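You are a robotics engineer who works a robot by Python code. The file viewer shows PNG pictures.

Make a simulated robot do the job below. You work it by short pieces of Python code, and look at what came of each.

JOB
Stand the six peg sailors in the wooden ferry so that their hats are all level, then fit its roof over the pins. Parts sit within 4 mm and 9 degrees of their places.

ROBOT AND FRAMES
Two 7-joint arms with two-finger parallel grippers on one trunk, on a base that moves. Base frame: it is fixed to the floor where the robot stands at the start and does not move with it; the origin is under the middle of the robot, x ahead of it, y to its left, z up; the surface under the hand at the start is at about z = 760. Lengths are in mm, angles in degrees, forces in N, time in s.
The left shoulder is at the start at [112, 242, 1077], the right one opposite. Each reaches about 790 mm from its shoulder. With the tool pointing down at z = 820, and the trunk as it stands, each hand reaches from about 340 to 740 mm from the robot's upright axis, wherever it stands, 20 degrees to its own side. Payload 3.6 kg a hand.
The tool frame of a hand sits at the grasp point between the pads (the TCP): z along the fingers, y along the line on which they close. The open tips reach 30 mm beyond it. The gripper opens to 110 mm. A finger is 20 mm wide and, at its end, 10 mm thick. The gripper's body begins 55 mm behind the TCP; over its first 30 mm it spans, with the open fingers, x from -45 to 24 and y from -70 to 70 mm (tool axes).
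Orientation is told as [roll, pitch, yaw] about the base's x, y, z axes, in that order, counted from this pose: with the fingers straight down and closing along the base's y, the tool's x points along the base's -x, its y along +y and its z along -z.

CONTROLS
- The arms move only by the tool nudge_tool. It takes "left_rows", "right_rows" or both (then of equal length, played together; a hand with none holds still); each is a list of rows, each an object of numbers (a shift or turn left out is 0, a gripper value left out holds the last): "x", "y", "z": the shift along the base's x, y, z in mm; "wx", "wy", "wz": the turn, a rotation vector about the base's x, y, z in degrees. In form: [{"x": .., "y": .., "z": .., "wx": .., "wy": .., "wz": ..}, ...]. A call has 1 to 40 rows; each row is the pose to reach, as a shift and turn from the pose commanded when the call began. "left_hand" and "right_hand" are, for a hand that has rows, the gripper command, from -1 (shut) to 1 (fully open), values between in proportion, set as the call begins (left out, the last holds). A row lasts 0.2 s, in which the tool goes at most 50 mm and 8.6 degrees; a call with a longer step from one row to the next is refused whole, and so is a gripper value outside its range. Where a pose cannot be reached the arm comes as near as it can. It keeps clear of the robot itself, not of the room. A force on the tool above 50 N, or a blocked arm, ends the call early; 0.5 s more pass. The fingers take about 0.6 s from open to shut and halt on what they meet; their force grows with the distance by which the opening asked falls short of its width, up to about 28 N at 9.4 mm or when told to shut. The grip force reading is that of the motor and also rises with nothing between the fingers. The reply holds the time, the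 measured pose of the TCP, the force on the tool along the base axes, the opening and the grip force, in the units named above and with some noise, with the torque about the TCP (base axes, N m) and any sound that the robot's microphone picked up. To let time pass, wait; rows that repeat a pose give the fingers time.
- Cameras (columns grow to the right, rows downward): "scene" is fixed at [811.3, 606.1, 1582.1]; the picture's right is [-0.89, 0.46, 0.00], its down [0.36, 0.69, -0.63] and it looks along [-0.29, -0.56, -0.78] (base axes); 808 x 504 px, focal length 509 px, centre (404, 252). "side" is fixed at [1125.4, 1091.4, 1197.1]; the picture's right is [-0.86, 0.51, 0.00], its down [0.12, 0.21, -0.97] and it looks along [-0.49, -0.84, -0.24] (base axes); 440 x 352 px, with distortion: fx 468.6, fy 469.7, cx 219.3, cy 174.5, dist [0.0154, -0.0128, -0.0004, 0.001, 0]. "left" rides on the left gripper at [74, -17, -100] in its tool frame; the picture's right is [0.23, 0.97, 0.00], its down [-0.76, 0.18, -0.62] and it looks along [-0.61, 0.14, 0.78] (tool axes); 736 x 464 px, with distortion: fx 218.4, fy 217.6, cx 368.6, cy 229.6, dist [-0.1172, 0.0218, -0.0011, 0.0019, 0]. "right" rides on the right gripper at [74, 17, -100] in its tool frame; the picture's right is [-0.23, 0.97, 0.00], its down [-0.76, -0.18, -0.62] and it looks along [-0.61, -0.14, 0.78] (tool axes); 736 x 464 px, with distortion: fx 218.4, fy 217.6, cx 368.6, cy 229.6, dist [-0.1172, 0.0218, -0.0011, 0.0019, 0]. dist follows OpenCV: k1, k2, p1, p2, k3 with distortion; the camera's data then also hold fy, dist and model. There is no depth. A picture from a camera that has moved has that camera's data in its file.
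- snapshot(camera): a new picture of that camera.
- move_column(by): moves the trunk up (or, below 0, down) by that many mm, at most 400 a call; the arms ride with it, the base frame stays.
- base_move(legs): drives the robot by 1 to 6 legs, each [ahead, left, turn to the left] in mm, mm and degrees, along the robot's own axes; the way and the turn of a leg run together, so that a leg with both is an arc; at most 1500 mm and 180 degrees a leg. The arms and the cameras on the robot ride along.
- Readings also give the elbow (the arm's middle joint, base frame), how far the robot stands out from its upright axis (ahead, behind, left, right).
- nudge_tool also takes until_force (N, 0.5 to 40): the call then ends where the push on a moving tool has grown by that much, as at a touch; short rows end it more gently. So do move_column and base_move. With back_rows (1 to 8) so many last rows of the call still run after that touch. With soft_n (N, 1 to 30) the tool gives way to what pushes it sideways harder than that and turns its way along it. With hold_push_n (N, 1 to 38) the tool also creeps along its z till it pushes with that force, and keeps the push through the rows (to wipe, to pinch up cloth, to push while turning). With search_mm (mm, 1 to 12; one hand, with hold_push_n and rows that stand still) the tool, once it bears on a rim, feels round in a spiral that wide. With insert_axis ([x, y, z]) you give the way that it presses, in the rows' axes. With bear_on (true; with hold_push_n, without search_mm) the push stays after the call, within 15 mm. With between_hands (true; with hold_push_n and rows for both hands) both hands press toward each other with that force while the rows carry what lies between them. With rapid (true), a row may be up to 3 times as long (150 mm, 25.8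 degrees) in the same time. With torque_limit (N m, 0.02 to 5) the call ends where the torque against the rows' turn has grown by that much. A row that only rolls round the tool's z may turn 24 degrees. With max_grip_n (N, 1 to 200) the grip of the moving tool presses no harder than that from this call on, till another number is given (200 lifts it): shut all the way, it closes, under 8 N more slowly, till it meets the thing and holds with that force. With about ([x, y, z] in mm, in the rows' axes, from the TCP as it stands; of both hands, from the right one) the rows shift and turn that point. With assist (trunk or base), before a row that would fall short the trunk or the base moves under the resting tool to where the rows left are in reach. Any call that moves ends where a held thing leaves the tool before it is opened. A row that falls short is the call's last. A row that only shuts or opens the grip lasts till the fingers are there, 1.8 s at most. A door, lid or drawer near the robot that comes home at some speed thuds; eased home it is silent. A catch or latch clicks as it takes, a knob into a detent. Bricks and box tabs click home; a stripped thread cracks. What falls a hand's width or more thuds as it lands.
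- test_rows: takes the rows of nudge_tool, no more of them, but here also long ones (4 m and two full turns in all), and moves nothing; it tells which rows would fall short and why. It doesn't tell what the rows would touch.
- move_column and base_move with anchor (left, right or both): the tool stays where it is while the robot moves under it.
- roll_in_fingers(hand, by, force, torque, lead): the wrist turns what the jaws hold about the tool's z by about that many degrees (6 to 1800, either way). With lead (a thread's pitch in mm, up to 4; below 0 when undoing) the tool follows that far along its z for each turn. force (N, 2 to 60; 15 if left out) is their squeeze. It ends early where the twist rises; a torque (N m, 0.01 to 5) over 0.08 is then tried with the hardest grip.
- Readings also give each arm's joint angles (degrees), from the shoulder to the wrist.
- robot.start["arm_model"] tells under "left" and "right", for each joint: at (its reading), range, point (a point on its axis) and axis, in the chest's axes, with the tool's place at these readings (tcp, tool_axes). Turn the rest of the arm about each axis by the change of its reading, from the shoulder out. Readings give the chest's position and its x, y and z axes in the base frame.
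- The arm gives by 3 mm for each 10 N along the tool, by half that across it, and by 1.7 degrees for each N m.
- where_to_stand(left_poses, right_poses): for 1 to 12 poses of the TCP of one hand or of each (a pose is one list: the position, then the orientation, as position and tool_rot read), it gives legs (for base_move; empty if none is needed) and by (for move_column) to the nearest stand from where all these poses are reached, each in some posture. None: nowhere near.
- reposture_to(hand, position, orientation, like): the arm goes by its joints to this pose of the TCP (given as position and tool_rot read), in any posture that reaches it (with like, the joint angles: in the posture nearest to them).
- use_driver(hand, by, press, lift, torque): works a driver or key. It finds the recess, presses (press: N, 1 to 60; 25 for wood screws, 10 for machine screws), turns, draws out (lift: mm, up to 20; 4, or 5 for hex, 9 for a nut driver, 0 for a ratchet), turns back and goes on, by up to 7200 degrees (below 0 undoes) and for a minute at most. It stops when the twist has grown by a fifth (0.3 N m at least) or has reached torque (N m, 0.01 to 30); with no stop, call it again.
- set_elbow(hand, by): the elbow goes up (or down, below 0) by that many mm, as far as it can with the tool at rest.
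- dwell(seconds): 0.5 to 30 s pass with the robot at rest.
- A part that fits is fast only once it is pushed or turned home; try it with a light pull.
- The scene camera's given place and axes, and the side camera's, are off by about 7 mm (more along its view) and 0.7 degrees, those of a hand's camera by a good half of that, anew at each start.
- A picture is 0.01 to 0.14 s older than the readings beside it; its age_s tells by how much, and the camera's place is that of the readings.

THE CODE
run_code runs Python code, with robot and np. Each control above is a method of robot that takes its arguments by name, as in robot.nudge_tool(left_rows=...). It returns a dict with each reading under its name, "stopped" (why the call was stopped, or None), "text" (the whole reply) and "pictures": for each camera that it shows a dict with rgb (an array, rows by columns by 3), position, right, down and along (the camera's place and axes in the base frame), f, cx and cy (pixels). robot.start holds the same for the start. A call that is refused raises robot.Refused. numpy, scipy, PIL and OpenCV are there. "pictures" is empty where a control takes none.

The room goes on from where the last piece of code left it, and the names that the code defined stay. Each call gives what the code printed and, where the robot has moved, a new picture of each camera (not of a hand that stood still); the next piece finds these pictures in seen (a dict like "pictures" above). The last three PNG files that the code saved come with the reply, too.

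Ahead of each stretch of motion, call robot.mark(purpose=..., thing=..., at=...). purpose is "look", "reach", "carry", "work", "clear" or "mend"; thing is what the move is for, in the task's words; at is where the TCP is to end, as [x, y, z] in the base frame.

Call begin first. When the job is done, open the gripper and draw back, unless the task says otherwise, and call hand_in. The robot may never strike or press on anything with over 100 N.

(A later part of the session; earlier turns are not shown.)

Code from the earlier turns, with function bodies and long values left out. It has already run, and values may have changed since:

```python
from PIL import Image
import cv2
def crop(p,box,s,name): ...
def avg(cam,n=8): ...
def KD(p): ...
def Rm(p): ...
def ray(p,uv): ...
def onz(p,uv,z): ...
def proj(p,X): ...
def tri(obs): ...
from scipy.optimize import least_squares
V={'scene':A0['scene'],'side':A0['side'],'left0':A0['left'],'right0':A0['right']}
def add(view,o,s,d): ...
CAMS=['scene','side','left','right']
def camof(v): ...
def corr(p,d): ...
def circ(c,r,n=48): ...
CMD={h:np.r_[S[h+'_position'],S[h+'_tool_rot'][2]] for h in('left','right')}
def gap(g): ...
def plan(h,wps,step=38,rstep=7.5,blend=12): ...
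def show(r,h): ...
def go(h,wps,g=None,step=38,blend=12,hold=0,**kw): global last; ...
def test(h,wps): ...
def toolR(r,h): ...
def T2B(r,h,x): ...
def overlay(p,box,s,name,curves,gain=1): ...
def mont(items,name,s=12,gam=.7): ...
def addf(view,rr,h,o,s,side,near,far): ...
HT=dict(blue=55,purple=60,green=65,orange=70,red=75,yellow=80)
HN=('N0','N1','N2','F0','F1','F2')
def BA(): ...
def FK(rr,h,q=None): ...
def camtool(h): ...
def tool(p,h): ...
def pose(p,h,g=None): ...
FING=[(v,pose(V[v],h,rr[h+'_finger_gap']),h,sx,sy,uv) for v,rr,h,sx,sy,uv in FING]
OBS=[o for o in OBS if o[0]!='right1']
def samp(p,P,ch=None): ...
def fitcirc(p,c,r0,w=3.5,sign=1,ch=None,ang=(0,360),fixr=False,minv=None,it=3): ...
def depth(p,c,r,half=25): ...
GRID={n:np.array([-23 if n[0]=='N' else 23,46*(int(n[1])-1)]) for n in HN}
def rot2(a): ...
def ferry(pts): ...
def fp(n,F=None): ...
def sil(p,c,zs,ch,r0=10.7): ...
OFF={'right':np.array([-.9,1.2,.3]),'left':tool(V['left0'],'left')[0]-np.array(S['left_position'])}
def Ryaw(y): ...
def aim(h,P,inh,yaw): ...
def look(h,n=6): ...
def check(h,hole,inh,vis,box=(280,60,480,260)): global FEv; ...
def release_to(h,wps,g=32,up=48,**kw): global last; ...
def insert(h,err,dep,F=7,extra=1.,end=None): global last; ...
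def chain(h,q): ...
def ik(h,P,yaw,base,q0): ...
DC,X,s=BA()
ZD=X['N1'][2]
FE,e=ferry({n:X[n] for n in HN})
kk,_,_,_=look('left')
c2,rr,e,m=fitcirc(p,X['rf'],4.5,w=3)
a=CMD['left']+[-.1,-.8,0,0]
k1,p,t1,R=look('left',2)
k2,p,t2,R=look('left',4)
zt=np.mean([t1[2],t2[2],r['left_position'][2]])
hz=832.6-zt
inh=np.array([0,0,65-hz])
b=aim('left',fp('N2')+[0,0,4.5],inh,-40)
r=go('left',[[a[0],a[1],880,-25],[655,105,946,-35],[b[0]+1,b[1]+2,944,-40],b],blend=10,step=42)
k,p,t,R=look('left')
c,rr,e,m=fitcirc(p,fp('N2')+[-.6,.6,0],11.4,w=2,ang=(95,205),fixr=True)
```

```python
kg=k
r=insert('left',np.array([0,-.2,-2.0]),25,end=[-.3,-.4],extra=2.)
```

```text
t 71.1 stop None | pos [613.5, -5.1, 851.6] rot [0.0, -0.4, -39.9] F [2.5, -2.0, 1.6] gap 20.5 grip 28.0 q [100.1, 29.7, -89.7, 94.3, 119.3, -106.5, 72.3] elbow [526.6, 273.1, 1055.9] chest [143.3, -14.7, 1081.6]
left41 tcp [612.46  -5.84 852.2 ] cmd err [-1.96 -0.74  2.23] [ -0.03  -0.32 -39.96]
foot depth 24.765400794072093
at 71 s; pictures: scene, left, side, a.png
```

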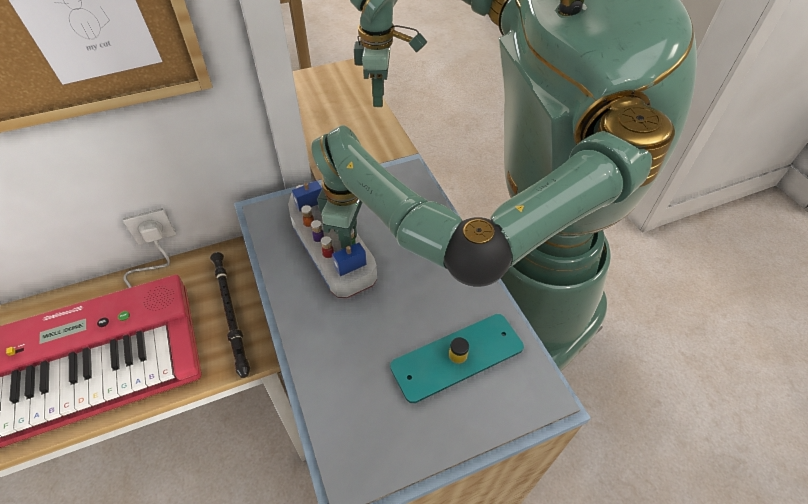

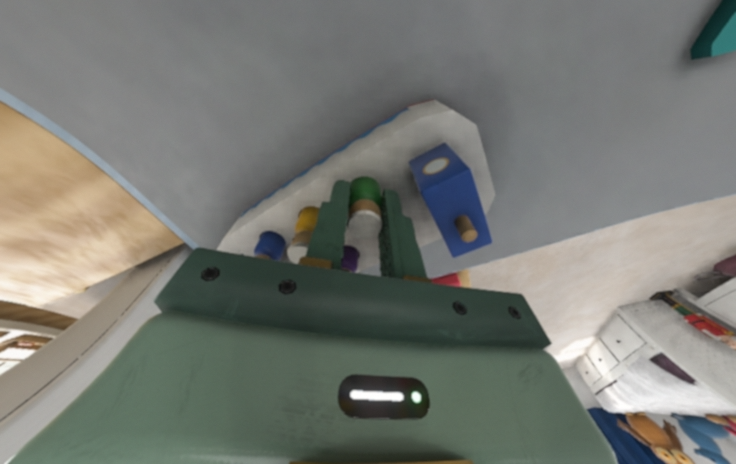

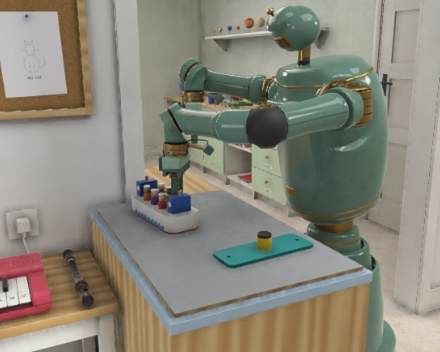

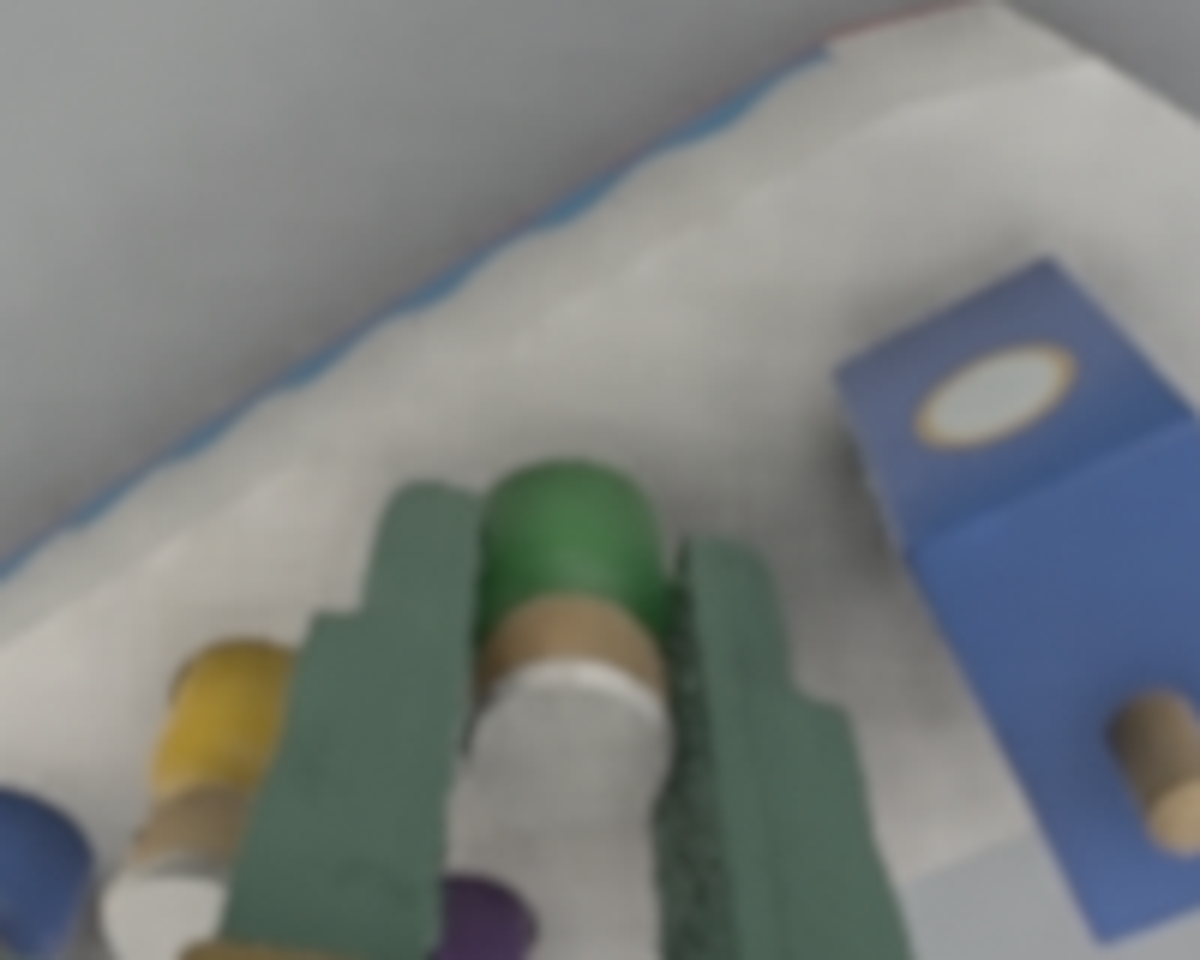

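```python
robot.mark(purpose='clear',thing='green peg sailor',at=list(CMD['left'][:3]+[0,0,62]))
r=release_to('left',[],g=32,up=62)
robot.mark(purpose='reach',thing='roof',at=[*X['fun'][:2],811])
OFF['left']=np.array([-.8,.3,2.5])
ry=np.degrees(np.arctan2(*(X['rf']-X['rn'])[1::-1]));print(ry)
mid=(X['rf']+X['rn'])/2;mid[2]=X['fun'][2]
a=aim('left',mid+[0,0,48],np.zeros(3),ry-90)
r=go('left',[a+[0,0,50,0],a],g=56,blend=12,step=44)
k,p,t,R=look('left');kr=k
c,rr,e,m=fitcirc(p,mid-[0,0,1],16,sign=1,ang=(-190,30));print('fun',c,c-mid,rr,e,m)
for n in('rn','rf'):
    c2,r2,e,m=fitcirc(p,X[n],4.5,w=3);print(n,c2,c2-X[n],r2,e)
overlay(p,(220,90,520,240),4,'a.png',[circ(c,rr),circ(c-[0,0,34],rr)],gain=1.3)
V['scene3']=avg('scene',10);V['side3']=avg('side',10);V['right50']=avg('right',8)
crop(V['scene3'],(285,170,385,300),8,'b.png');crop(V['side3'],(125,165,205,240),12,'c.png')
```

```text
t 74.0 stop None | pos [612.9, -6.7, 914.3] rot [-0.2, 0.2, -40.0] F [-0.2, -0.1, 0.1] gap 31.6 grip 0.1 q [108.4, 29.3, -89.7, 93.4, 129.9, -112.0, 74.6] elbow [526.3, 268.3, 1095.0] chest [143.2, -14.4, 1081.6]
-0.48275555427324107
t 76.6 stop None | pos [531.4, 278.7, 856.2] rot [-0.1, 0.2, -90.5] F [-0.3, -0.1, 0.1] gap 55.7 grip 0.0 q [90.0, 84.8, -80.6, 127.0, 118.6, -104.8, -1.3] elbow [347.8, 501.1, 1063.9] chest [143.2, -14.3, 1081.6]
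left42 tcp [531.78 278.52 855.85] cmd err [-1.44 -0.68  0.61] [ -0.19   0.08 -90.38]
fun [532.24 278.97 808.73] [-0.18 -0.53 -1.  ] 15.927359422648204 0.09630641154685371 44
rn [436.16 279.46 774.63] [-1.04 -0.84  0.  ] 4.075777744200584 0.011162037319744744
rf [627.94 278.44 774.69] [ 0.31 -0.26  0.  ] 4.053503361828162 0.09275768313332255
at 77 s; pictures: scene, left, side, a.png, b.png, c.png
```

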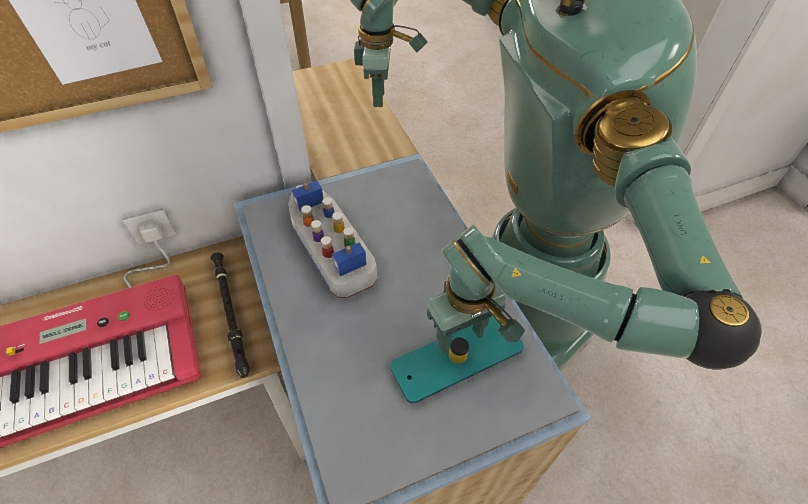

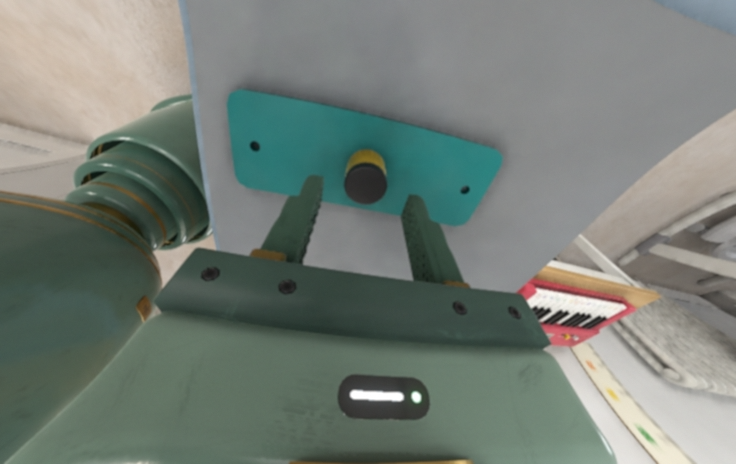

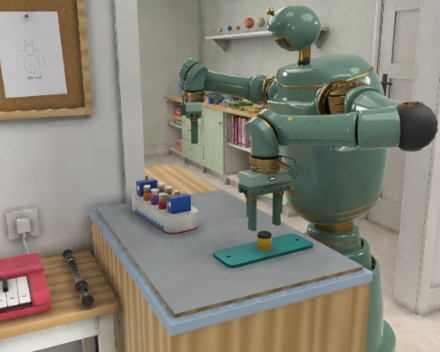

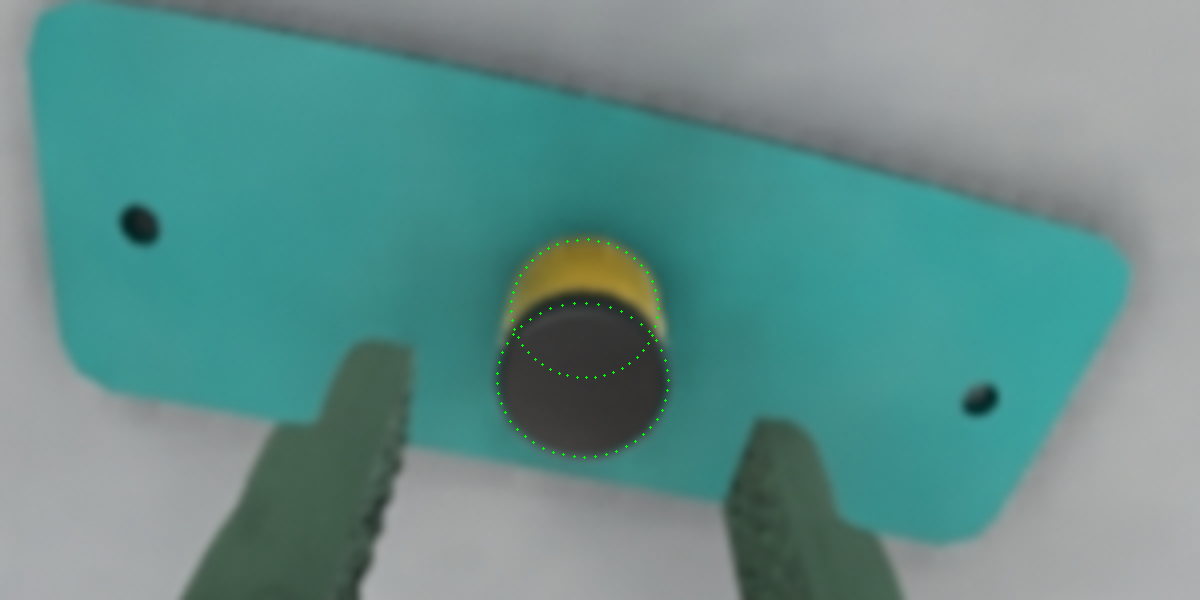

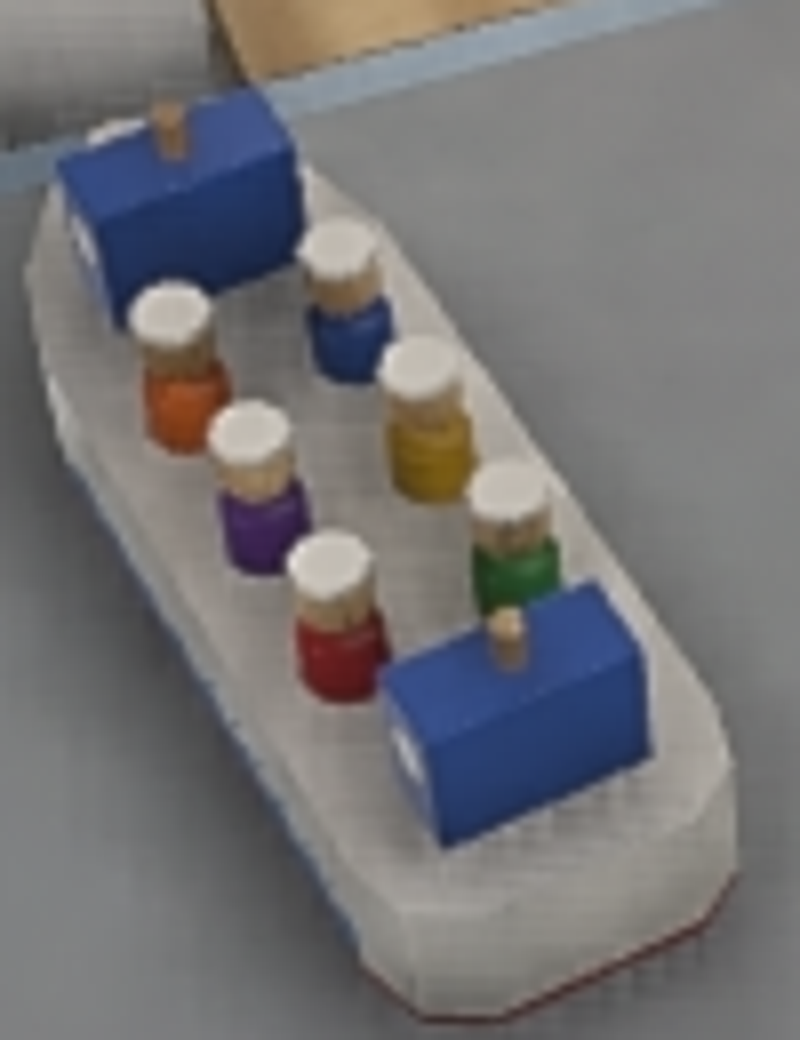

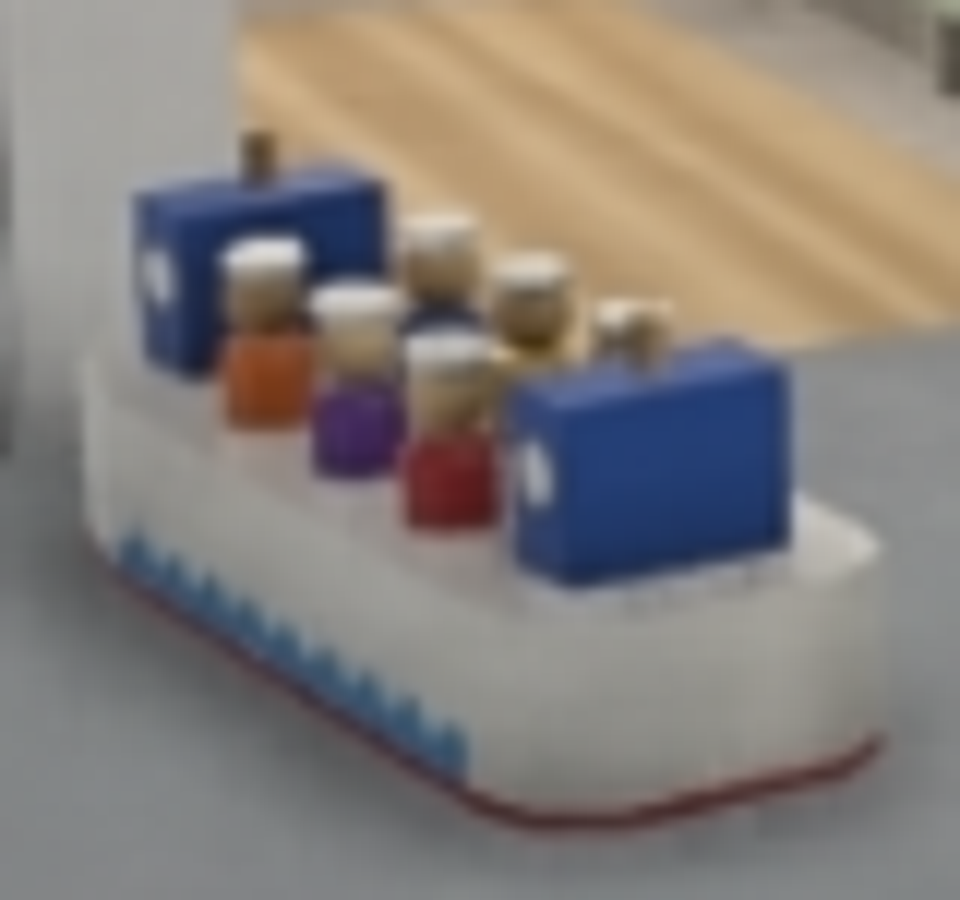

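```python
sc=corr(V['scene3'],DC['scene'])
for n in HN:
    c,rr,e,m=fitcirc(sc,fp(n)+[0,0,39],9.8,w=4,sign=-1,ch=[0,.3,.7]);o,d=ray(sc,proj(sc,c)[0]);s_=(fp(n)-o)[:2]@d[:2]/(d[:2]@d[:2]);P=o+s_*d
    print(n,'hat over deck',round(P[2]-ZD,1),'side',(P-fp(n))[:2],round(rr,1))
items=[]
for v,n in[('right4','pin1'),('right11','pin1'),('right18','pin1'),('right19','pin1'),('right23','pin1'),('left40','pin1'),('left29','pin1'),('left34','pin1'),('left34','pin0'),('right4','pin0'),('right11','pin0'),('right13','pin0'),('right50','pin0')]:
    q=corr(V[v],DC[camof(v)]);P=fp(n)+[0,0,54.5];uv=proj(q,P)[0].round().astype(int);b=(uv[0]-20,uv[1]-20,uv[0]+20,uv[1]+20)
    overlay(q,b,7,'t.png',[circ(P,4,16),circ(P-[0,0,13],4,10)],gain=1.3);items.append(np.array(Image.open('t.png')))
items+=[items[0]*0]*2
Image.fromarray(np.vstack([np.hstack(items[i:i+5]) for i in(0,5,10)])).save('a.png')
import os;os.remove('t.png')
crop(V['right50'],(470,20,736,260),4,'b.png')
```

```text
N0 hat over deck 38.6 side [ 1.12 -0.3 ] 9.9
N1 hat over deck 38.3 side [ 0.62 -0.18] 10.1
N2 hat over deck 38.0 side [-0.08  0.03] 9.5
F0 hat over deck 39.0 side [ 0.14 -0.03] 10.0
F1 hat over deck 39.7 side [-0.33  0.07] 9.7
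F2 hat over deck 38.8 side [ 0.07 -0.02] 9.5
at 77 s; pictures: a.png, b.png
```

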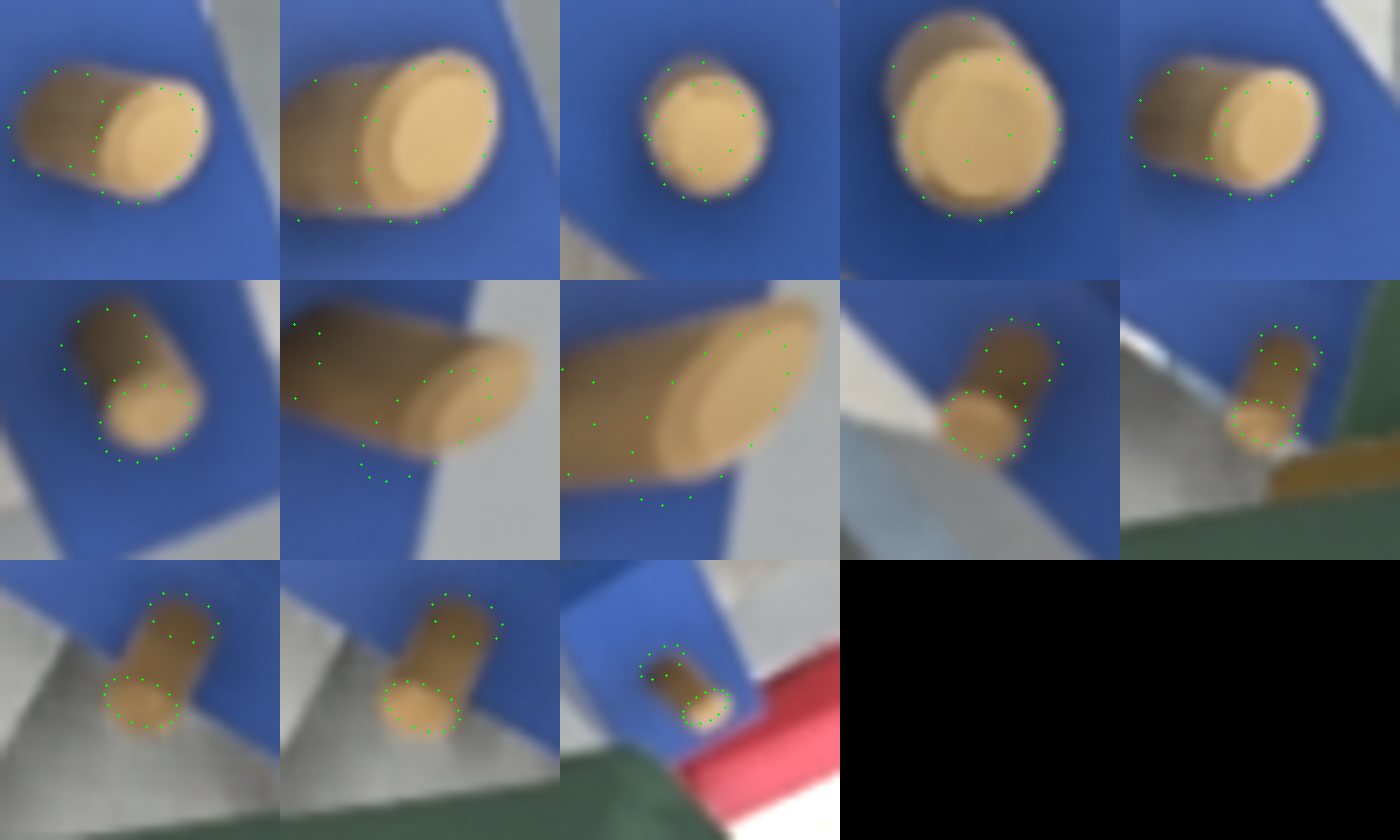

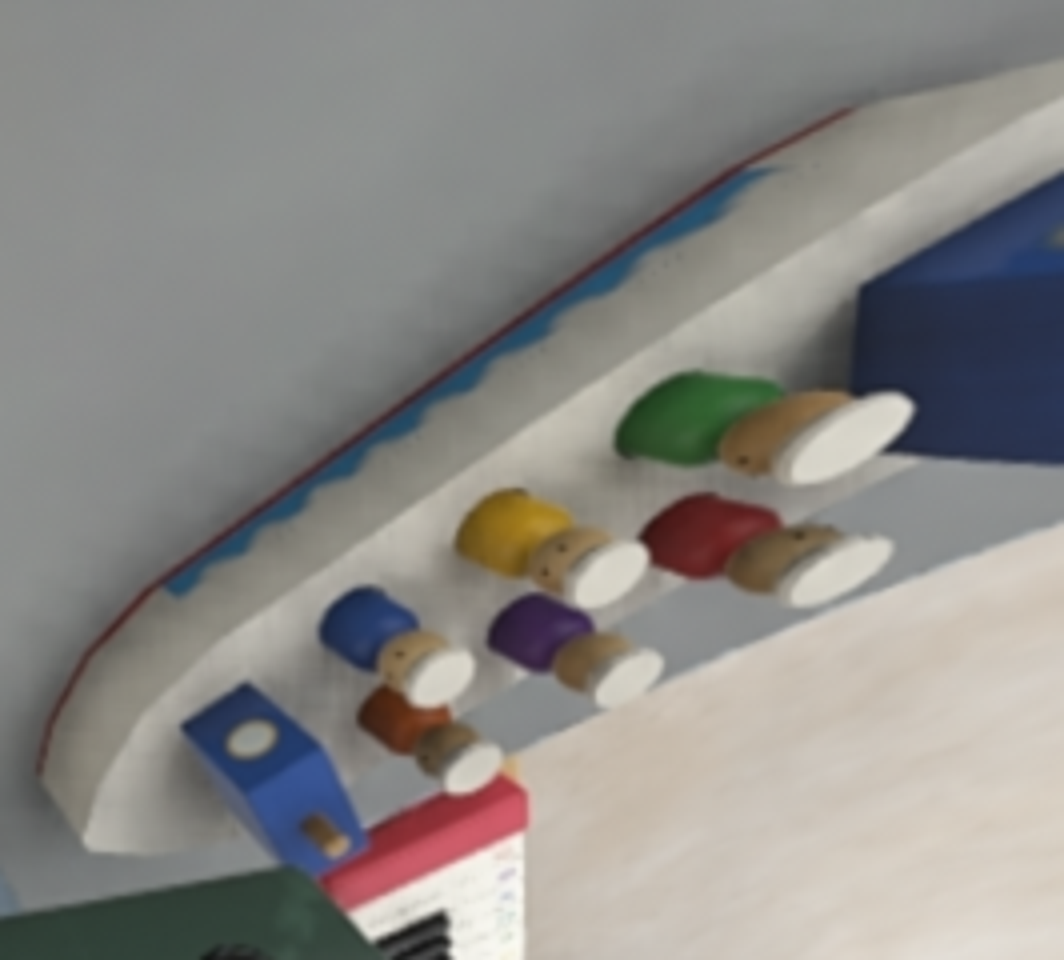

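```python
def shift(a,b,box):
    A=a['rgbf'][box[1]:box[3],box[0]:box[2]].mean(2).astype(np.float32);B=b['rgbf'][box[1]:box[3],box[0]:box[2]].mean(2).astype(np.float32)
    cc,w=cv2.findTransformECC(A,B,np.eye(2,3,dtype=np.float32),cv2.MOTION_TRANSLATION,(3,100,1e-6),None,1);return w[:,2],round(cc,3)
for v in('scene2','scene3'): print(v,shift(V['scene'],V[v],(288,178,326,197)),shift(V['scene'],V[v],(325,260,382,302)))
OBS=[o for o in OBS if not(o[1][:3]=='pin' and o[0] in('right4','right18'))]
for (v,n),uv in zip([('right4','pin1'),('right11','pin1'),('right18','pin1'),('right23','pin1'),('left40','pin1'),('left29','pin1'),('left34','pin1'),('left34','pin0'),('right4','pin0'),('right11','pin0')],[(168,137),(163,130),(150,137),(157,127),(154,133),(205,115),(192,98),(138,155),(138,153),(141,154)]):
    q=corr(V[v],DC[camof(v)]);o=proj(q,fp(n)+[0,0,54.5])[0].round().astype(int)-20;add(v,o,7,{n:uv})
for v in('left34','right23'):
    q=corr(V[v],DC[camof(v)]);OBS.append((v,'N2',proj(q,fitcirc(q,fp('N2'),11.5)[0])[0]))
q=corr(V['left40'],DC['left']);OBS.append(('left40','N2',proj(q,fp('N2')+[-.73,.69,0])[0]))
for n in('rn','rf'): OBS.append((kr,n,proj(p,fitcirc(p,X[n],4.5,w=3,ch=[-1,.6,.4])[0])[0]));print(n,fitcirc(p,X[n],4.5,w=3,ch=[-1,.6,.4]))
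def BA2():
    hv=sorted({v for v,_,_ in OBS if camof(v) in('left','right')});free=['blue','green','orange','purple','red','yellow','fun']
    def unpack(x):
        D=dict(zip(CAMS,x[:24].reshape(4,6)));e=x[24:27];F=x[27:32];Rf=x[32:36];Y=dict(zip(free,x[36:57].reshape(-1,3)));N=dict(zip(hv,x[57:].reshape(-1,6)))
        for n in GRID: Y[n]=np.r_[F[:2]+rot2(F[2])@GRID[n],F[4] if n[0]=='p' else F[3]]
        for n,s_ in(('rn',-1),('rf',1)): Y[n]=np.r_[Rf[:2]+rot2(Rf[2])@[95*s_,0],Rf[3]]
        return D,e,F,Rf,Y,N
    def f(x):
        D,e,F,Rf,Y,N=unpack(x);r=[]
        for v in['scene','side']+hv:
            o=[(n,uv) for vv,n,uv in OBS if vv==v];q=corr(V[v],D[camof(v)]+(N[v] if v in N else 0))
            sg=np.array([.5 if (n in free or n[0]=='p') else .2 for n,_ in o])[:,None]
            r.append(((proj(q,[Y[n] for n,_ in o])-[uv for _,uv in o])/sg).ravel())
        for v,rr,h,sx,sy,uv in FING:
            r.append((proj(corr(V[v],D[h]),T2B(rr,h,[sx*(10+e[0]),sy*(rr[h+'_finger_gap']/2+e[1]),30+e[2]]))[0]-uv)/.3)
        r.append(e/np.array([1,1,.7]))
        for i,c in enumerate(CAMS): r.append(D[c]/(np.array([4,4,6,.4,.4,.4])*(1 if i<2 else .6)))
        for v in hv: r.append(N[v]/[.7,.7,.7,.08,.08,.08])
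        z=np.array([Y[n][2]-HT[n] for n in HT]);r.append((z-z.mean())/.5)
        return np.concatenate(r)
    x0=np.r_[np.ravel([DC[c] for c in CAMS]),-.3,.9,0,FE,ZD,870,532.4,279.5,-.4,775,np.ravel([X[n] for n in free]),np.zeros(6*len(hv))]
    s=least_squares(f,x0,loss='soft_l1',max_nfev=25);print('rms',np.sqrt(np.mean(s.fun**2)));return unpack(s.x)
D2,e2,F2,Rf2,Y2,N2=BA2();print(D2,e2,F2,Rf2);print({n:Y2[n] for n in('fun','blue','pin0','pin1')})
for v in N2:print(v,Rm(V[v]).T@N2[v][:3],N2[v][3:])
```

```text
scene2 (array([ 0.02, -0.01], dtype=float32), 0.996) (array([-0.09,  0.09], dtype=float32), 0.974)
scene3 (array([0.07, 0.  ], dtype=float32), 0.981) (array([-0.08,  0.03], dtype=float32), 0.975)
rn (array([436.19, 279.52, 774.63]), np.float64(3.9839486135087325), np.float64(0.09310247447969511), np.int64(72))
rf (array([627.84, 278.55, 774.69]), np.float64(4.0019756715833), np.float64(0.1089522642535119), np.int64(72))
rms 0.5329451696676856
{'scene': array([ 1.85, -1.33,  1.62,  0.27,  0.  ,  0.77]), 'side': array([ 3.05, -0.16,  0.4 ,  0.06,  0.25, -0.37]), 'left': array([ 3.03,  0.04,  1.35,  0.11,  0.02, -0.43]), 'right': array([-0.68,  2.89,  3.96,  0.06, -0.1 , -0.01])} [-0.38  0.77 -0.  ] [638.12 -50.03   3.6  814.54 870.21] [531.86 279.81  -0.41 776.02]
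{'fun': array([531.59, 279.59, 810.92]), 'blue': array([670.2 , 139.18, 823.06]), 'pin0': array([ 644.09, -144.85,  870.21]), 'pin1': array([632.16,  44.78, 870.21])}
left0 [0.88 0.1  0.69] [ 0.09 -0.    0.  ]
left25 [0.69 0.94 0.43] [ 0.06 -0.09 -0.  ]
left26 [-0.84 -0.05 -0.32] [-0.03 -0.    0.03]
left29 [ 0.62 -0.72 -0.6 ] [-0.    0.03  0.  ]
left31 [-0.02 -0.53  0.04] [0.   0.02 0.  ]
left34 [ 0.21  0.1  -0.73] [-0.04  0.03 -0.02]
left37 [ 0.16  0.18 -0.21] [ 0.01 -0.01 -0.  ]
left40 [ 0.09 -0.22  0.66] [ 0.01  0.01 -0.  ]
left42 [-0.02  0.11  0.36] [ 0.    0.01 -0.03]
right0 [ 0.54 -0.1   0.5 ] [ 0.06  0.01 -0.03]
right1 [ 0.08  0.75 -0.04] [-0.   -0.02 -0.  ]
right11 [-0.64  0.15 -0.06] [-0.03  0.02 -0.02]
right18 [-0.67  0.12  0.28] [-0.01 -0.    0.03]
right2 [-0.11 -0.62  0.02] [0.   0.01 0.  ]
right23 [ 0.02  0.02 -0.4 ] [-0.02  0.01 -0.01]
right4 [-0.16  0.07 -0.57] [-0.03 -0.02  0.06]
at 77 s; pictures: none, as the robot has not moved
```

```python
DCold=DC;DC=D2;FE=F2[:3].copy();ZD=F2[3];ZP=F2[4];X=Y2
a=CMD['left']+[.1,1.0,0,0];a[2]=809.8
r=go('left',[a],step=25)
r=go('left',[a],g=0)
k,p,t,R=look('left',8)
def roofholes(p,t,R,zt):
    H=[]
    for sy in(-1,1):
        c,rr,e,m=fitcirc(p,t+R@[0,95*sy,zt],4.2,w=3,ch=[-1,.6,.4]);H.append(R.T@(c-t));print('  hole',H[-1],round(rr,2),round(e,2))
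    H=np.array(H);print('  mid',H.mean(0),'dist',np.linalg.norm(H[1]-H[0]),'ang',np.degrees(np.arctan2(H[1,0]-H[0,0],H[1,1]-H[0,1])));return H
zt=t[2]-776;H=roofholes(p,t,R,zt)
```

```text
t 77.8 stop None | pos [532.3, 281.5, 810.9] rot [-0.1, 0.2, -90.5] F [0.2, -1.2, 0.2] gap 55.7 grip 0.0 q [83.9, 83.7, -83.4, 125.1, 108.7, -95.7, -5.3] elbow [348.9, 497.7, 1057.3] chest [143.1, -14.3, 1081.6]
t 78.6 stop None | pos [533.0, 280.4, 810.2] rot [-0.2, 0.2, -90.5] F [-0.1, -0.3, 0.3] gap 30.9 grip 27.9 q [83.8, 83.7, -83.4, 125.1, 108.7, -95.7, -5.5] elbow [348.9, 497.7, 1057.3] chest [143.2, -14.3, 1081.6]
left43 tcp [530.93 280.6  809.9 ] cmd err [-2.39  0.4   0.1 ] [ -0.14   0.13 -90.41]
  hole [ -0.85 -95.03  33.9 ] 4.14 0.05
  hole [-0.95 95.22 33.89] 4.12 0.09
  mid [-0.9   0.09 33.89] dist 190.24977618293184 ang -0.03146478975896335
at 79 s; pictures: scene, left, side
```

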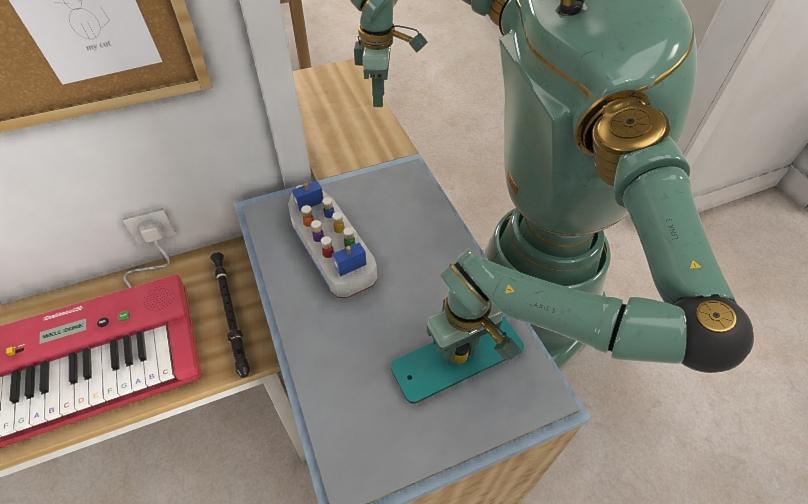

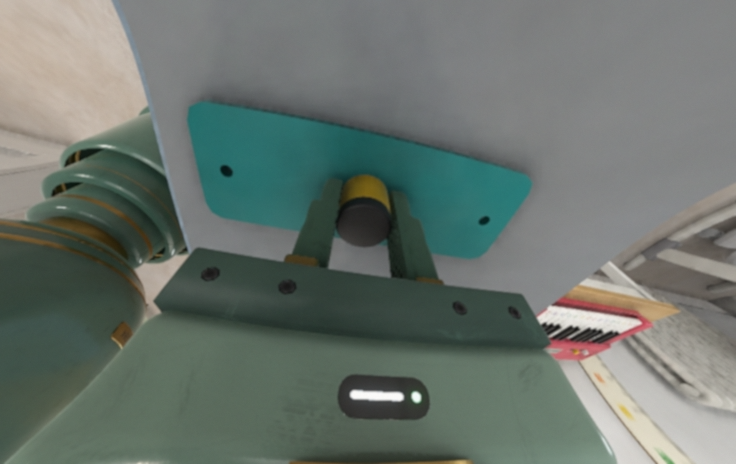

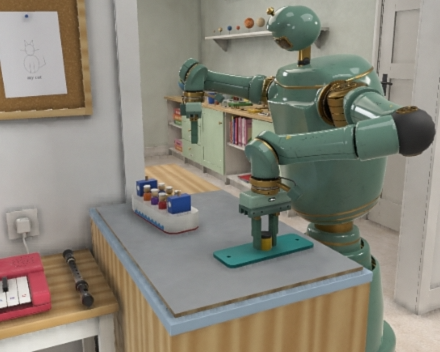

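```python
inh=np.array([-.9,.1,41.9]);OFF['left']=np.array([-1.8,-.5,1.2])
b=aim('left',np.r_[FE[:2],ZP+4],inh,3.5)
wps=[[a[0],a[1],865,a[3]],[580,170,935,-35],b+[0,8,20,0],b]
print(plan('left',wps,step=42,blend=10)[1])
robot.mark(purpose='carry',thing='roof',at=[*FE[:2],898])
r=go('left',wps,step=42,blend=10)
k,p,t,R=look('left',8);H=roofholes(p,t,R,33.9)
for h_,n in zip(H,('pin0','pin1')): print(n,X[n]-(t+R@(h_+[0,0,8])))
V['scene4']=avg('scene',10);V['side4']=avg('side',10);V['right51']=avg('right',10)
mont([(V['scene3'],(280,165,385,285)),(V['scene4'],(280,165,385,285))],'a.png',s=7,gam=.9)
mont([(V['right50'],(510,185,600,265)),(V['right51'],(510,185,600,265))],'b.png',s=8,gam=.8)
mont([(V['side3'],(120,160,210,235)),(V['side4'],(120,160,210,235))],'c.png',s=8,gam=.9)
```

```text
[[533.32 280.2  823.56 -90.48]
 [533.37 280.07 850.78 -90.42]
 [537.42 270.5  871.15 -85.6 ]
 [543.62 255.87 880.46 -78.23]
 [549.82 241.23 889.75 -70.86]
 [556.02 226.6  899.05 -63.49]
 [562.22 211.96 908.35 -56.13]
 [568.42 197.32 917.64 -48.76]
 [574.63 182.69 926.94 -41.39]
 [581.69 163.59 934.58 -34.04]
 [592.56 124.96 934.98 -26.81]
 [603.65  85.21 934.97 -19.58]
 [614.73  45.46 934.95 -12.35]
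 [625.82   5.71 934.93  -5.12]
 [635.21 -28.14 934.56   1.01]
 [638.8  -44.79 925.05   3.35]
 [639.03 -49.69 914.91   3.5 ]]
t 82.5 stop None | pos [637.4, -50.3, 917.9] rot [-0.2, 0.1, 3.1] F [-0.5, -0.1, -1.8] gap 30.9 grip 27.7 q [110.8, 19.9, -93.3, 80.2, 130.7, -108.8, 112.2] elbow [533.7, 220.2, 1107.1] chest [143.1, -14.5, 1081.6]
left44 tcp [638.51 -51.66 917.63] cmd err [-0.53 -1.97  2.72] [-0.19  0.01  3.26]
  hole [ -0.89 -95.02  33.9 ] 4.35 0.11
  hole [-0.89 95.17 33.9 ] 4.05 0.09
  mid [-0.89  0.08 33.9 ] dist 190.19139174409466 ang 0.0006994591076102359
pin0 [-0.7   1.76 -5.83]
pin1 [-1.84  1.5  -5.21]
at 82 s; pictures: scene, left, side, a.png, b.png, c.png
```

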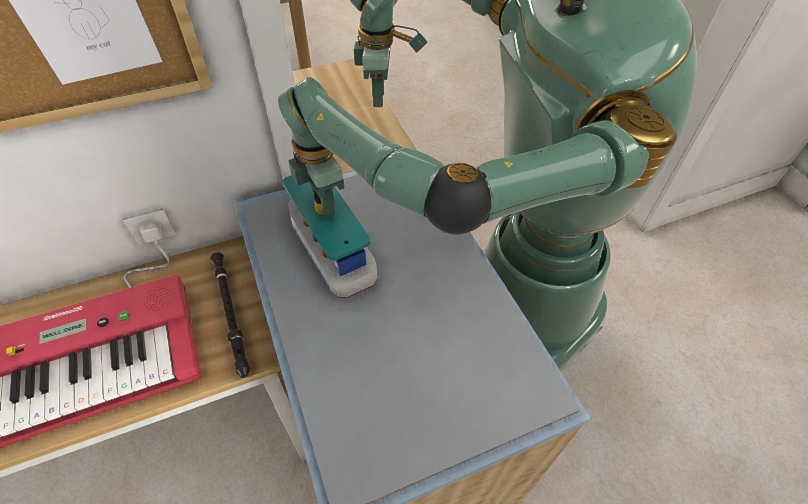

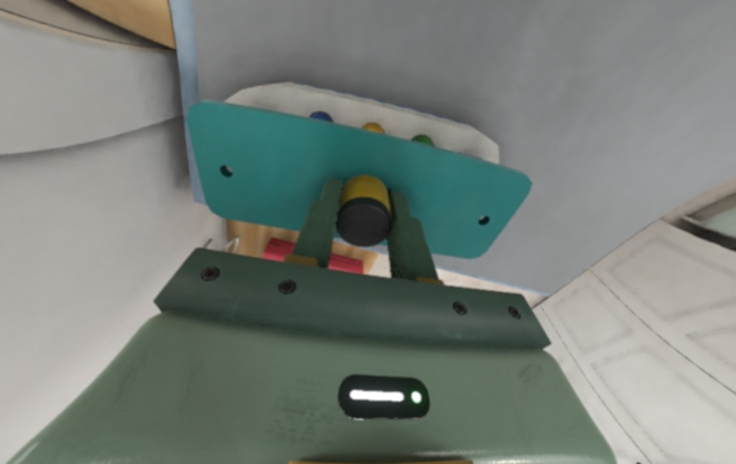

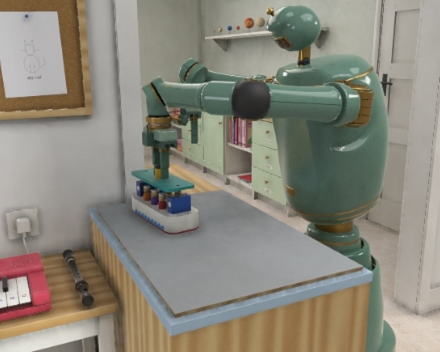

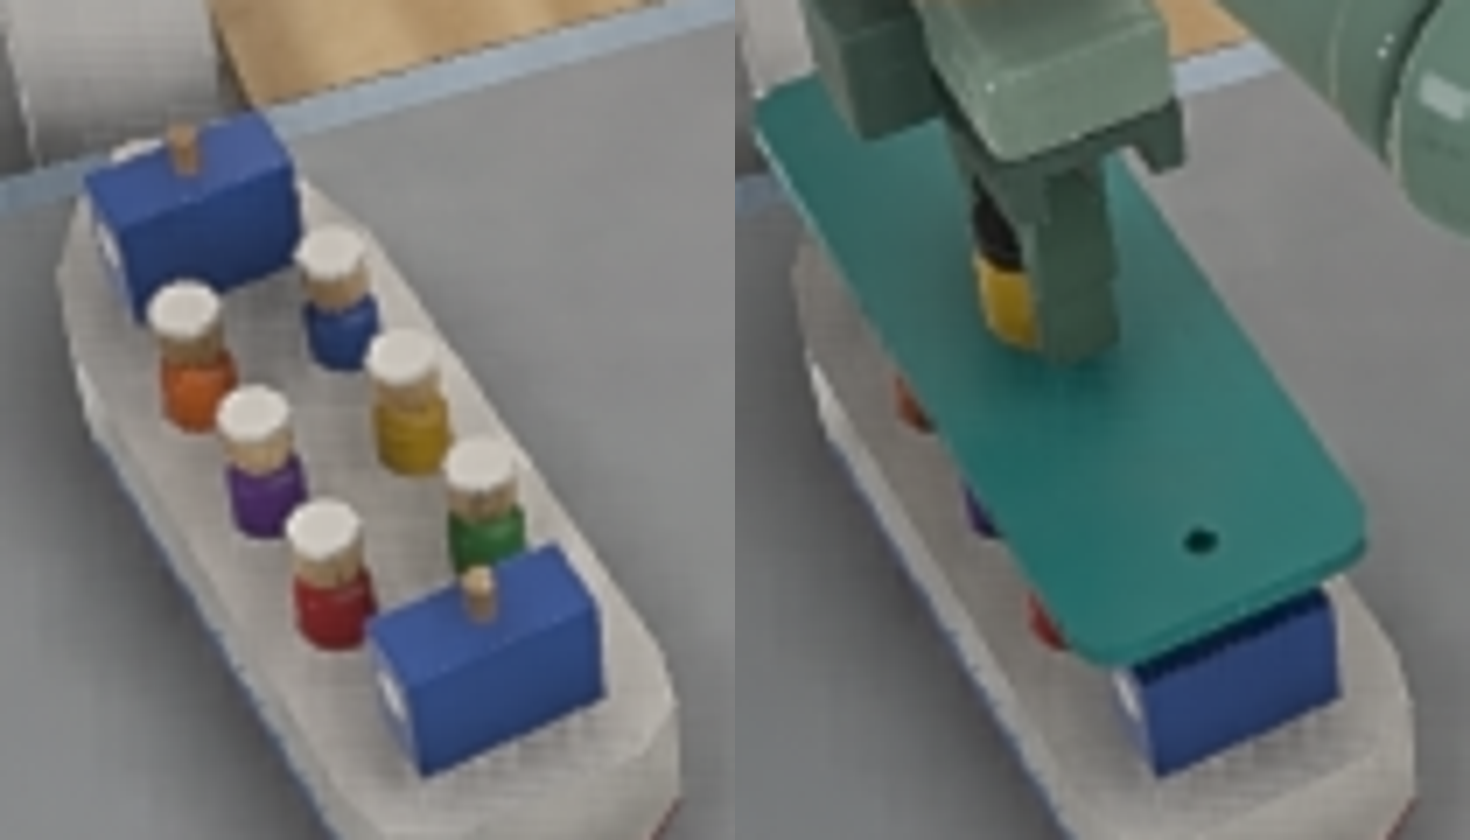

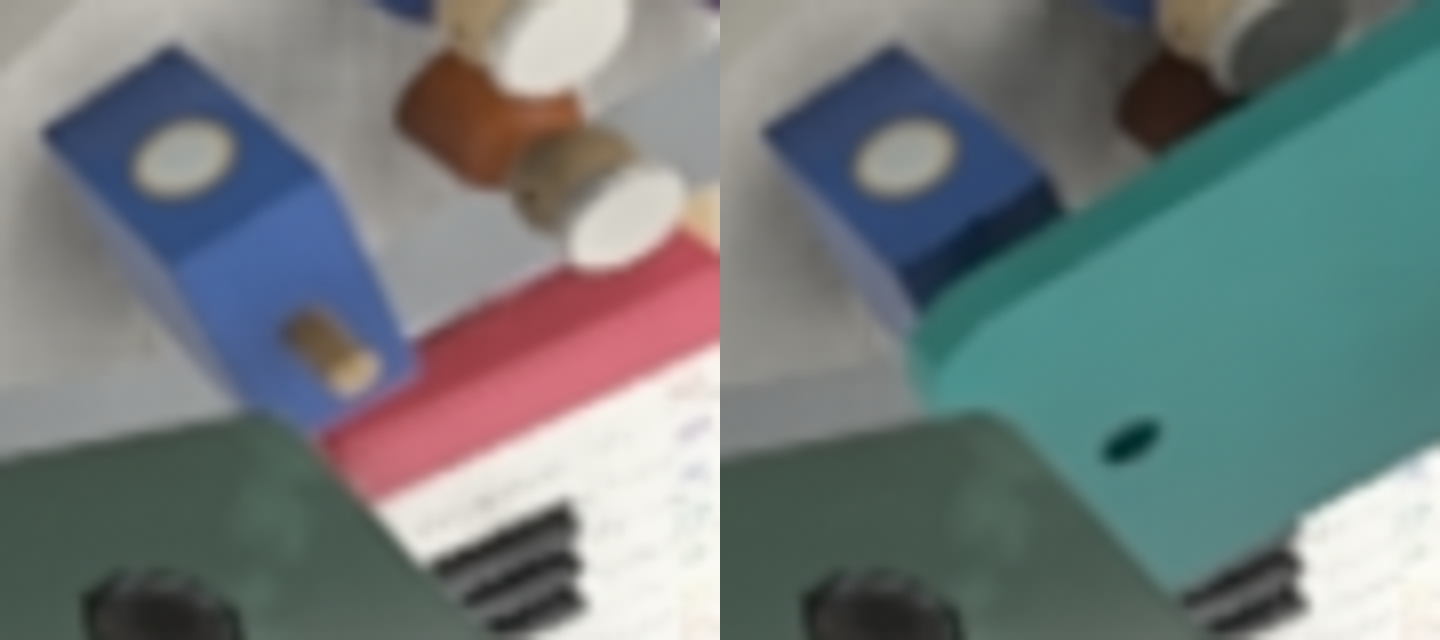

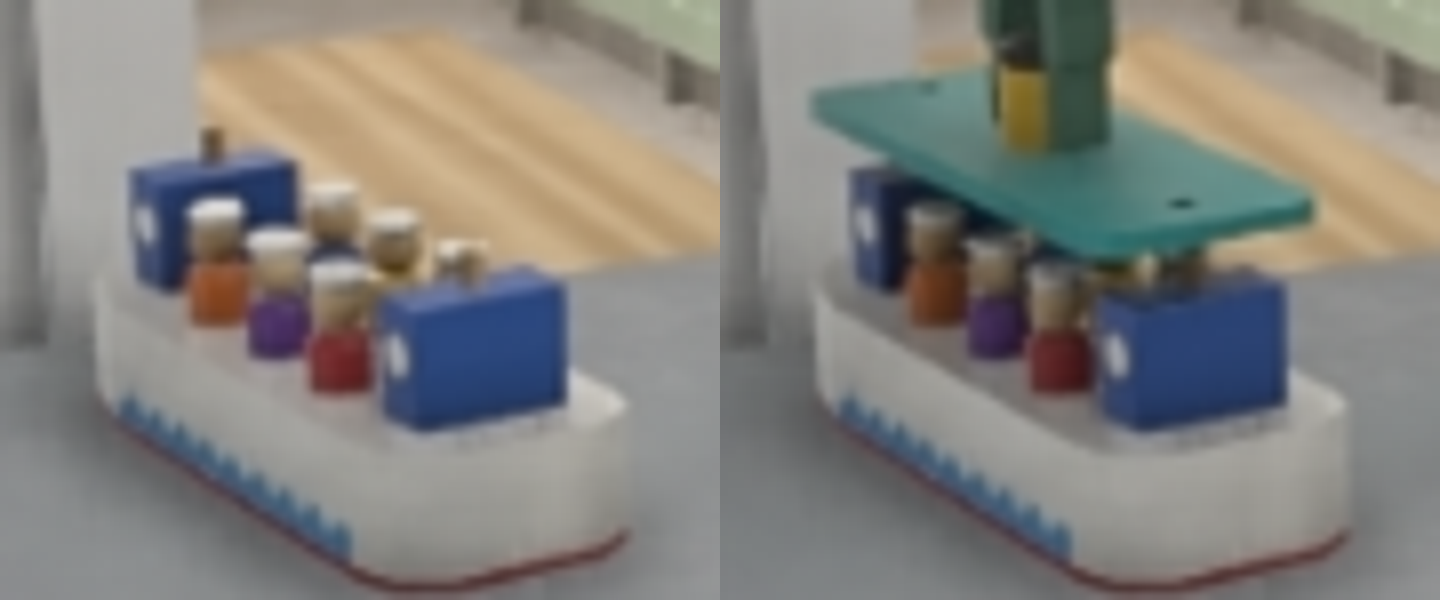

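```python
zr=(t+R@H.mean(0))[2]
s0=corr(V['scene'],DC['scene']);bias=np.mean([fitcirc(s0,fp(n),11.3)[0]-fp(n) for n in('N0','N1','F0','F1')],0);print('scene bias',bias)
s4=corr(V['scene4'],DC['scene'])
c,rr,e,m=fitcirc(s4,np.r_[X['pin1'][:2],zr],4.2,w=3.5,ch=[-1,.6,.4]);print('scene: pin1-hole1',X['pin1']+bias-c,rr)
q0=corr(V['right50'],DC['right']);q1=dict(q0);q1['rgbf']=V['right51']['rgbf'];print(shift(V['right50'],V['right51'],(512,188,545,212)))
pin=onz(q0,(510+356/8-.5,185+375/8-.5),ZP-.3);c,rr,e,m=fitcirc(q1,np.r_[pin[:2],zr],4.4,w=3.5,ch=[-1,.6,.4]);c2=fitcirc(q1,np.r_[pin[:2],zr],4.4,w=3.5);print('right: pin0',pin-X['pin0'],'pin0-hole0',pin-c,rr,pin-c2[0],c2[1])
sd=corr(V['side4'],DC['side'])
print('side',[(proj(sd,P)[0]+.5-[120,160])*8 for P in(X['pin0'],X['pin1'],np.r_[X['pin0'][:2],zr],np.r_[X['pin1'][:2],zr])])
for n in('N0','N1','N2'):
    c,rr,e,m=fitcirc(p,fp(n),11.4,w=2,ang=(125,240),fixr=True,ch=[.2,.2,.6] if n!='N0' else [.6,.4,0]);print('left',n,c-fp(n),e,m)
overlay(p,(290,95,450,165),8,'a.png',[circ(fp(n),11.5) for n in('N0','N1','N2')],gain=1.3)
```

```text
scene bias [0.03 0.29 0.  ]
scene: pin1-hole1 [ -1.95   0.76 -13.52] 3.0878425001379357
(array([ 0.24, -0.22], dtype=float32), 0.939)
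right: pin0 [ 0.46  0.12 -0.3 ] pin0-hole0 [ -1.77   0.71 -13.82] 4.244417887607541 [ -1.71   0.64 -13.82] 4.145040109354956
side [array([212.92, 126.25]), array([470.71, 244.23]), array([211.22,  89.67]), array([469.5 , 203.28])]
left N0 [ 0.55 -0.96  0.  ] 0.08433916095106042 23
left N1 [ 0.4  -0.82  0.  ] 0.09036840587723738 23
left N2 [ 0.51 -0.6   0.  ] 0.10514929992538313 23
at 82 s; pictures: a.png
```

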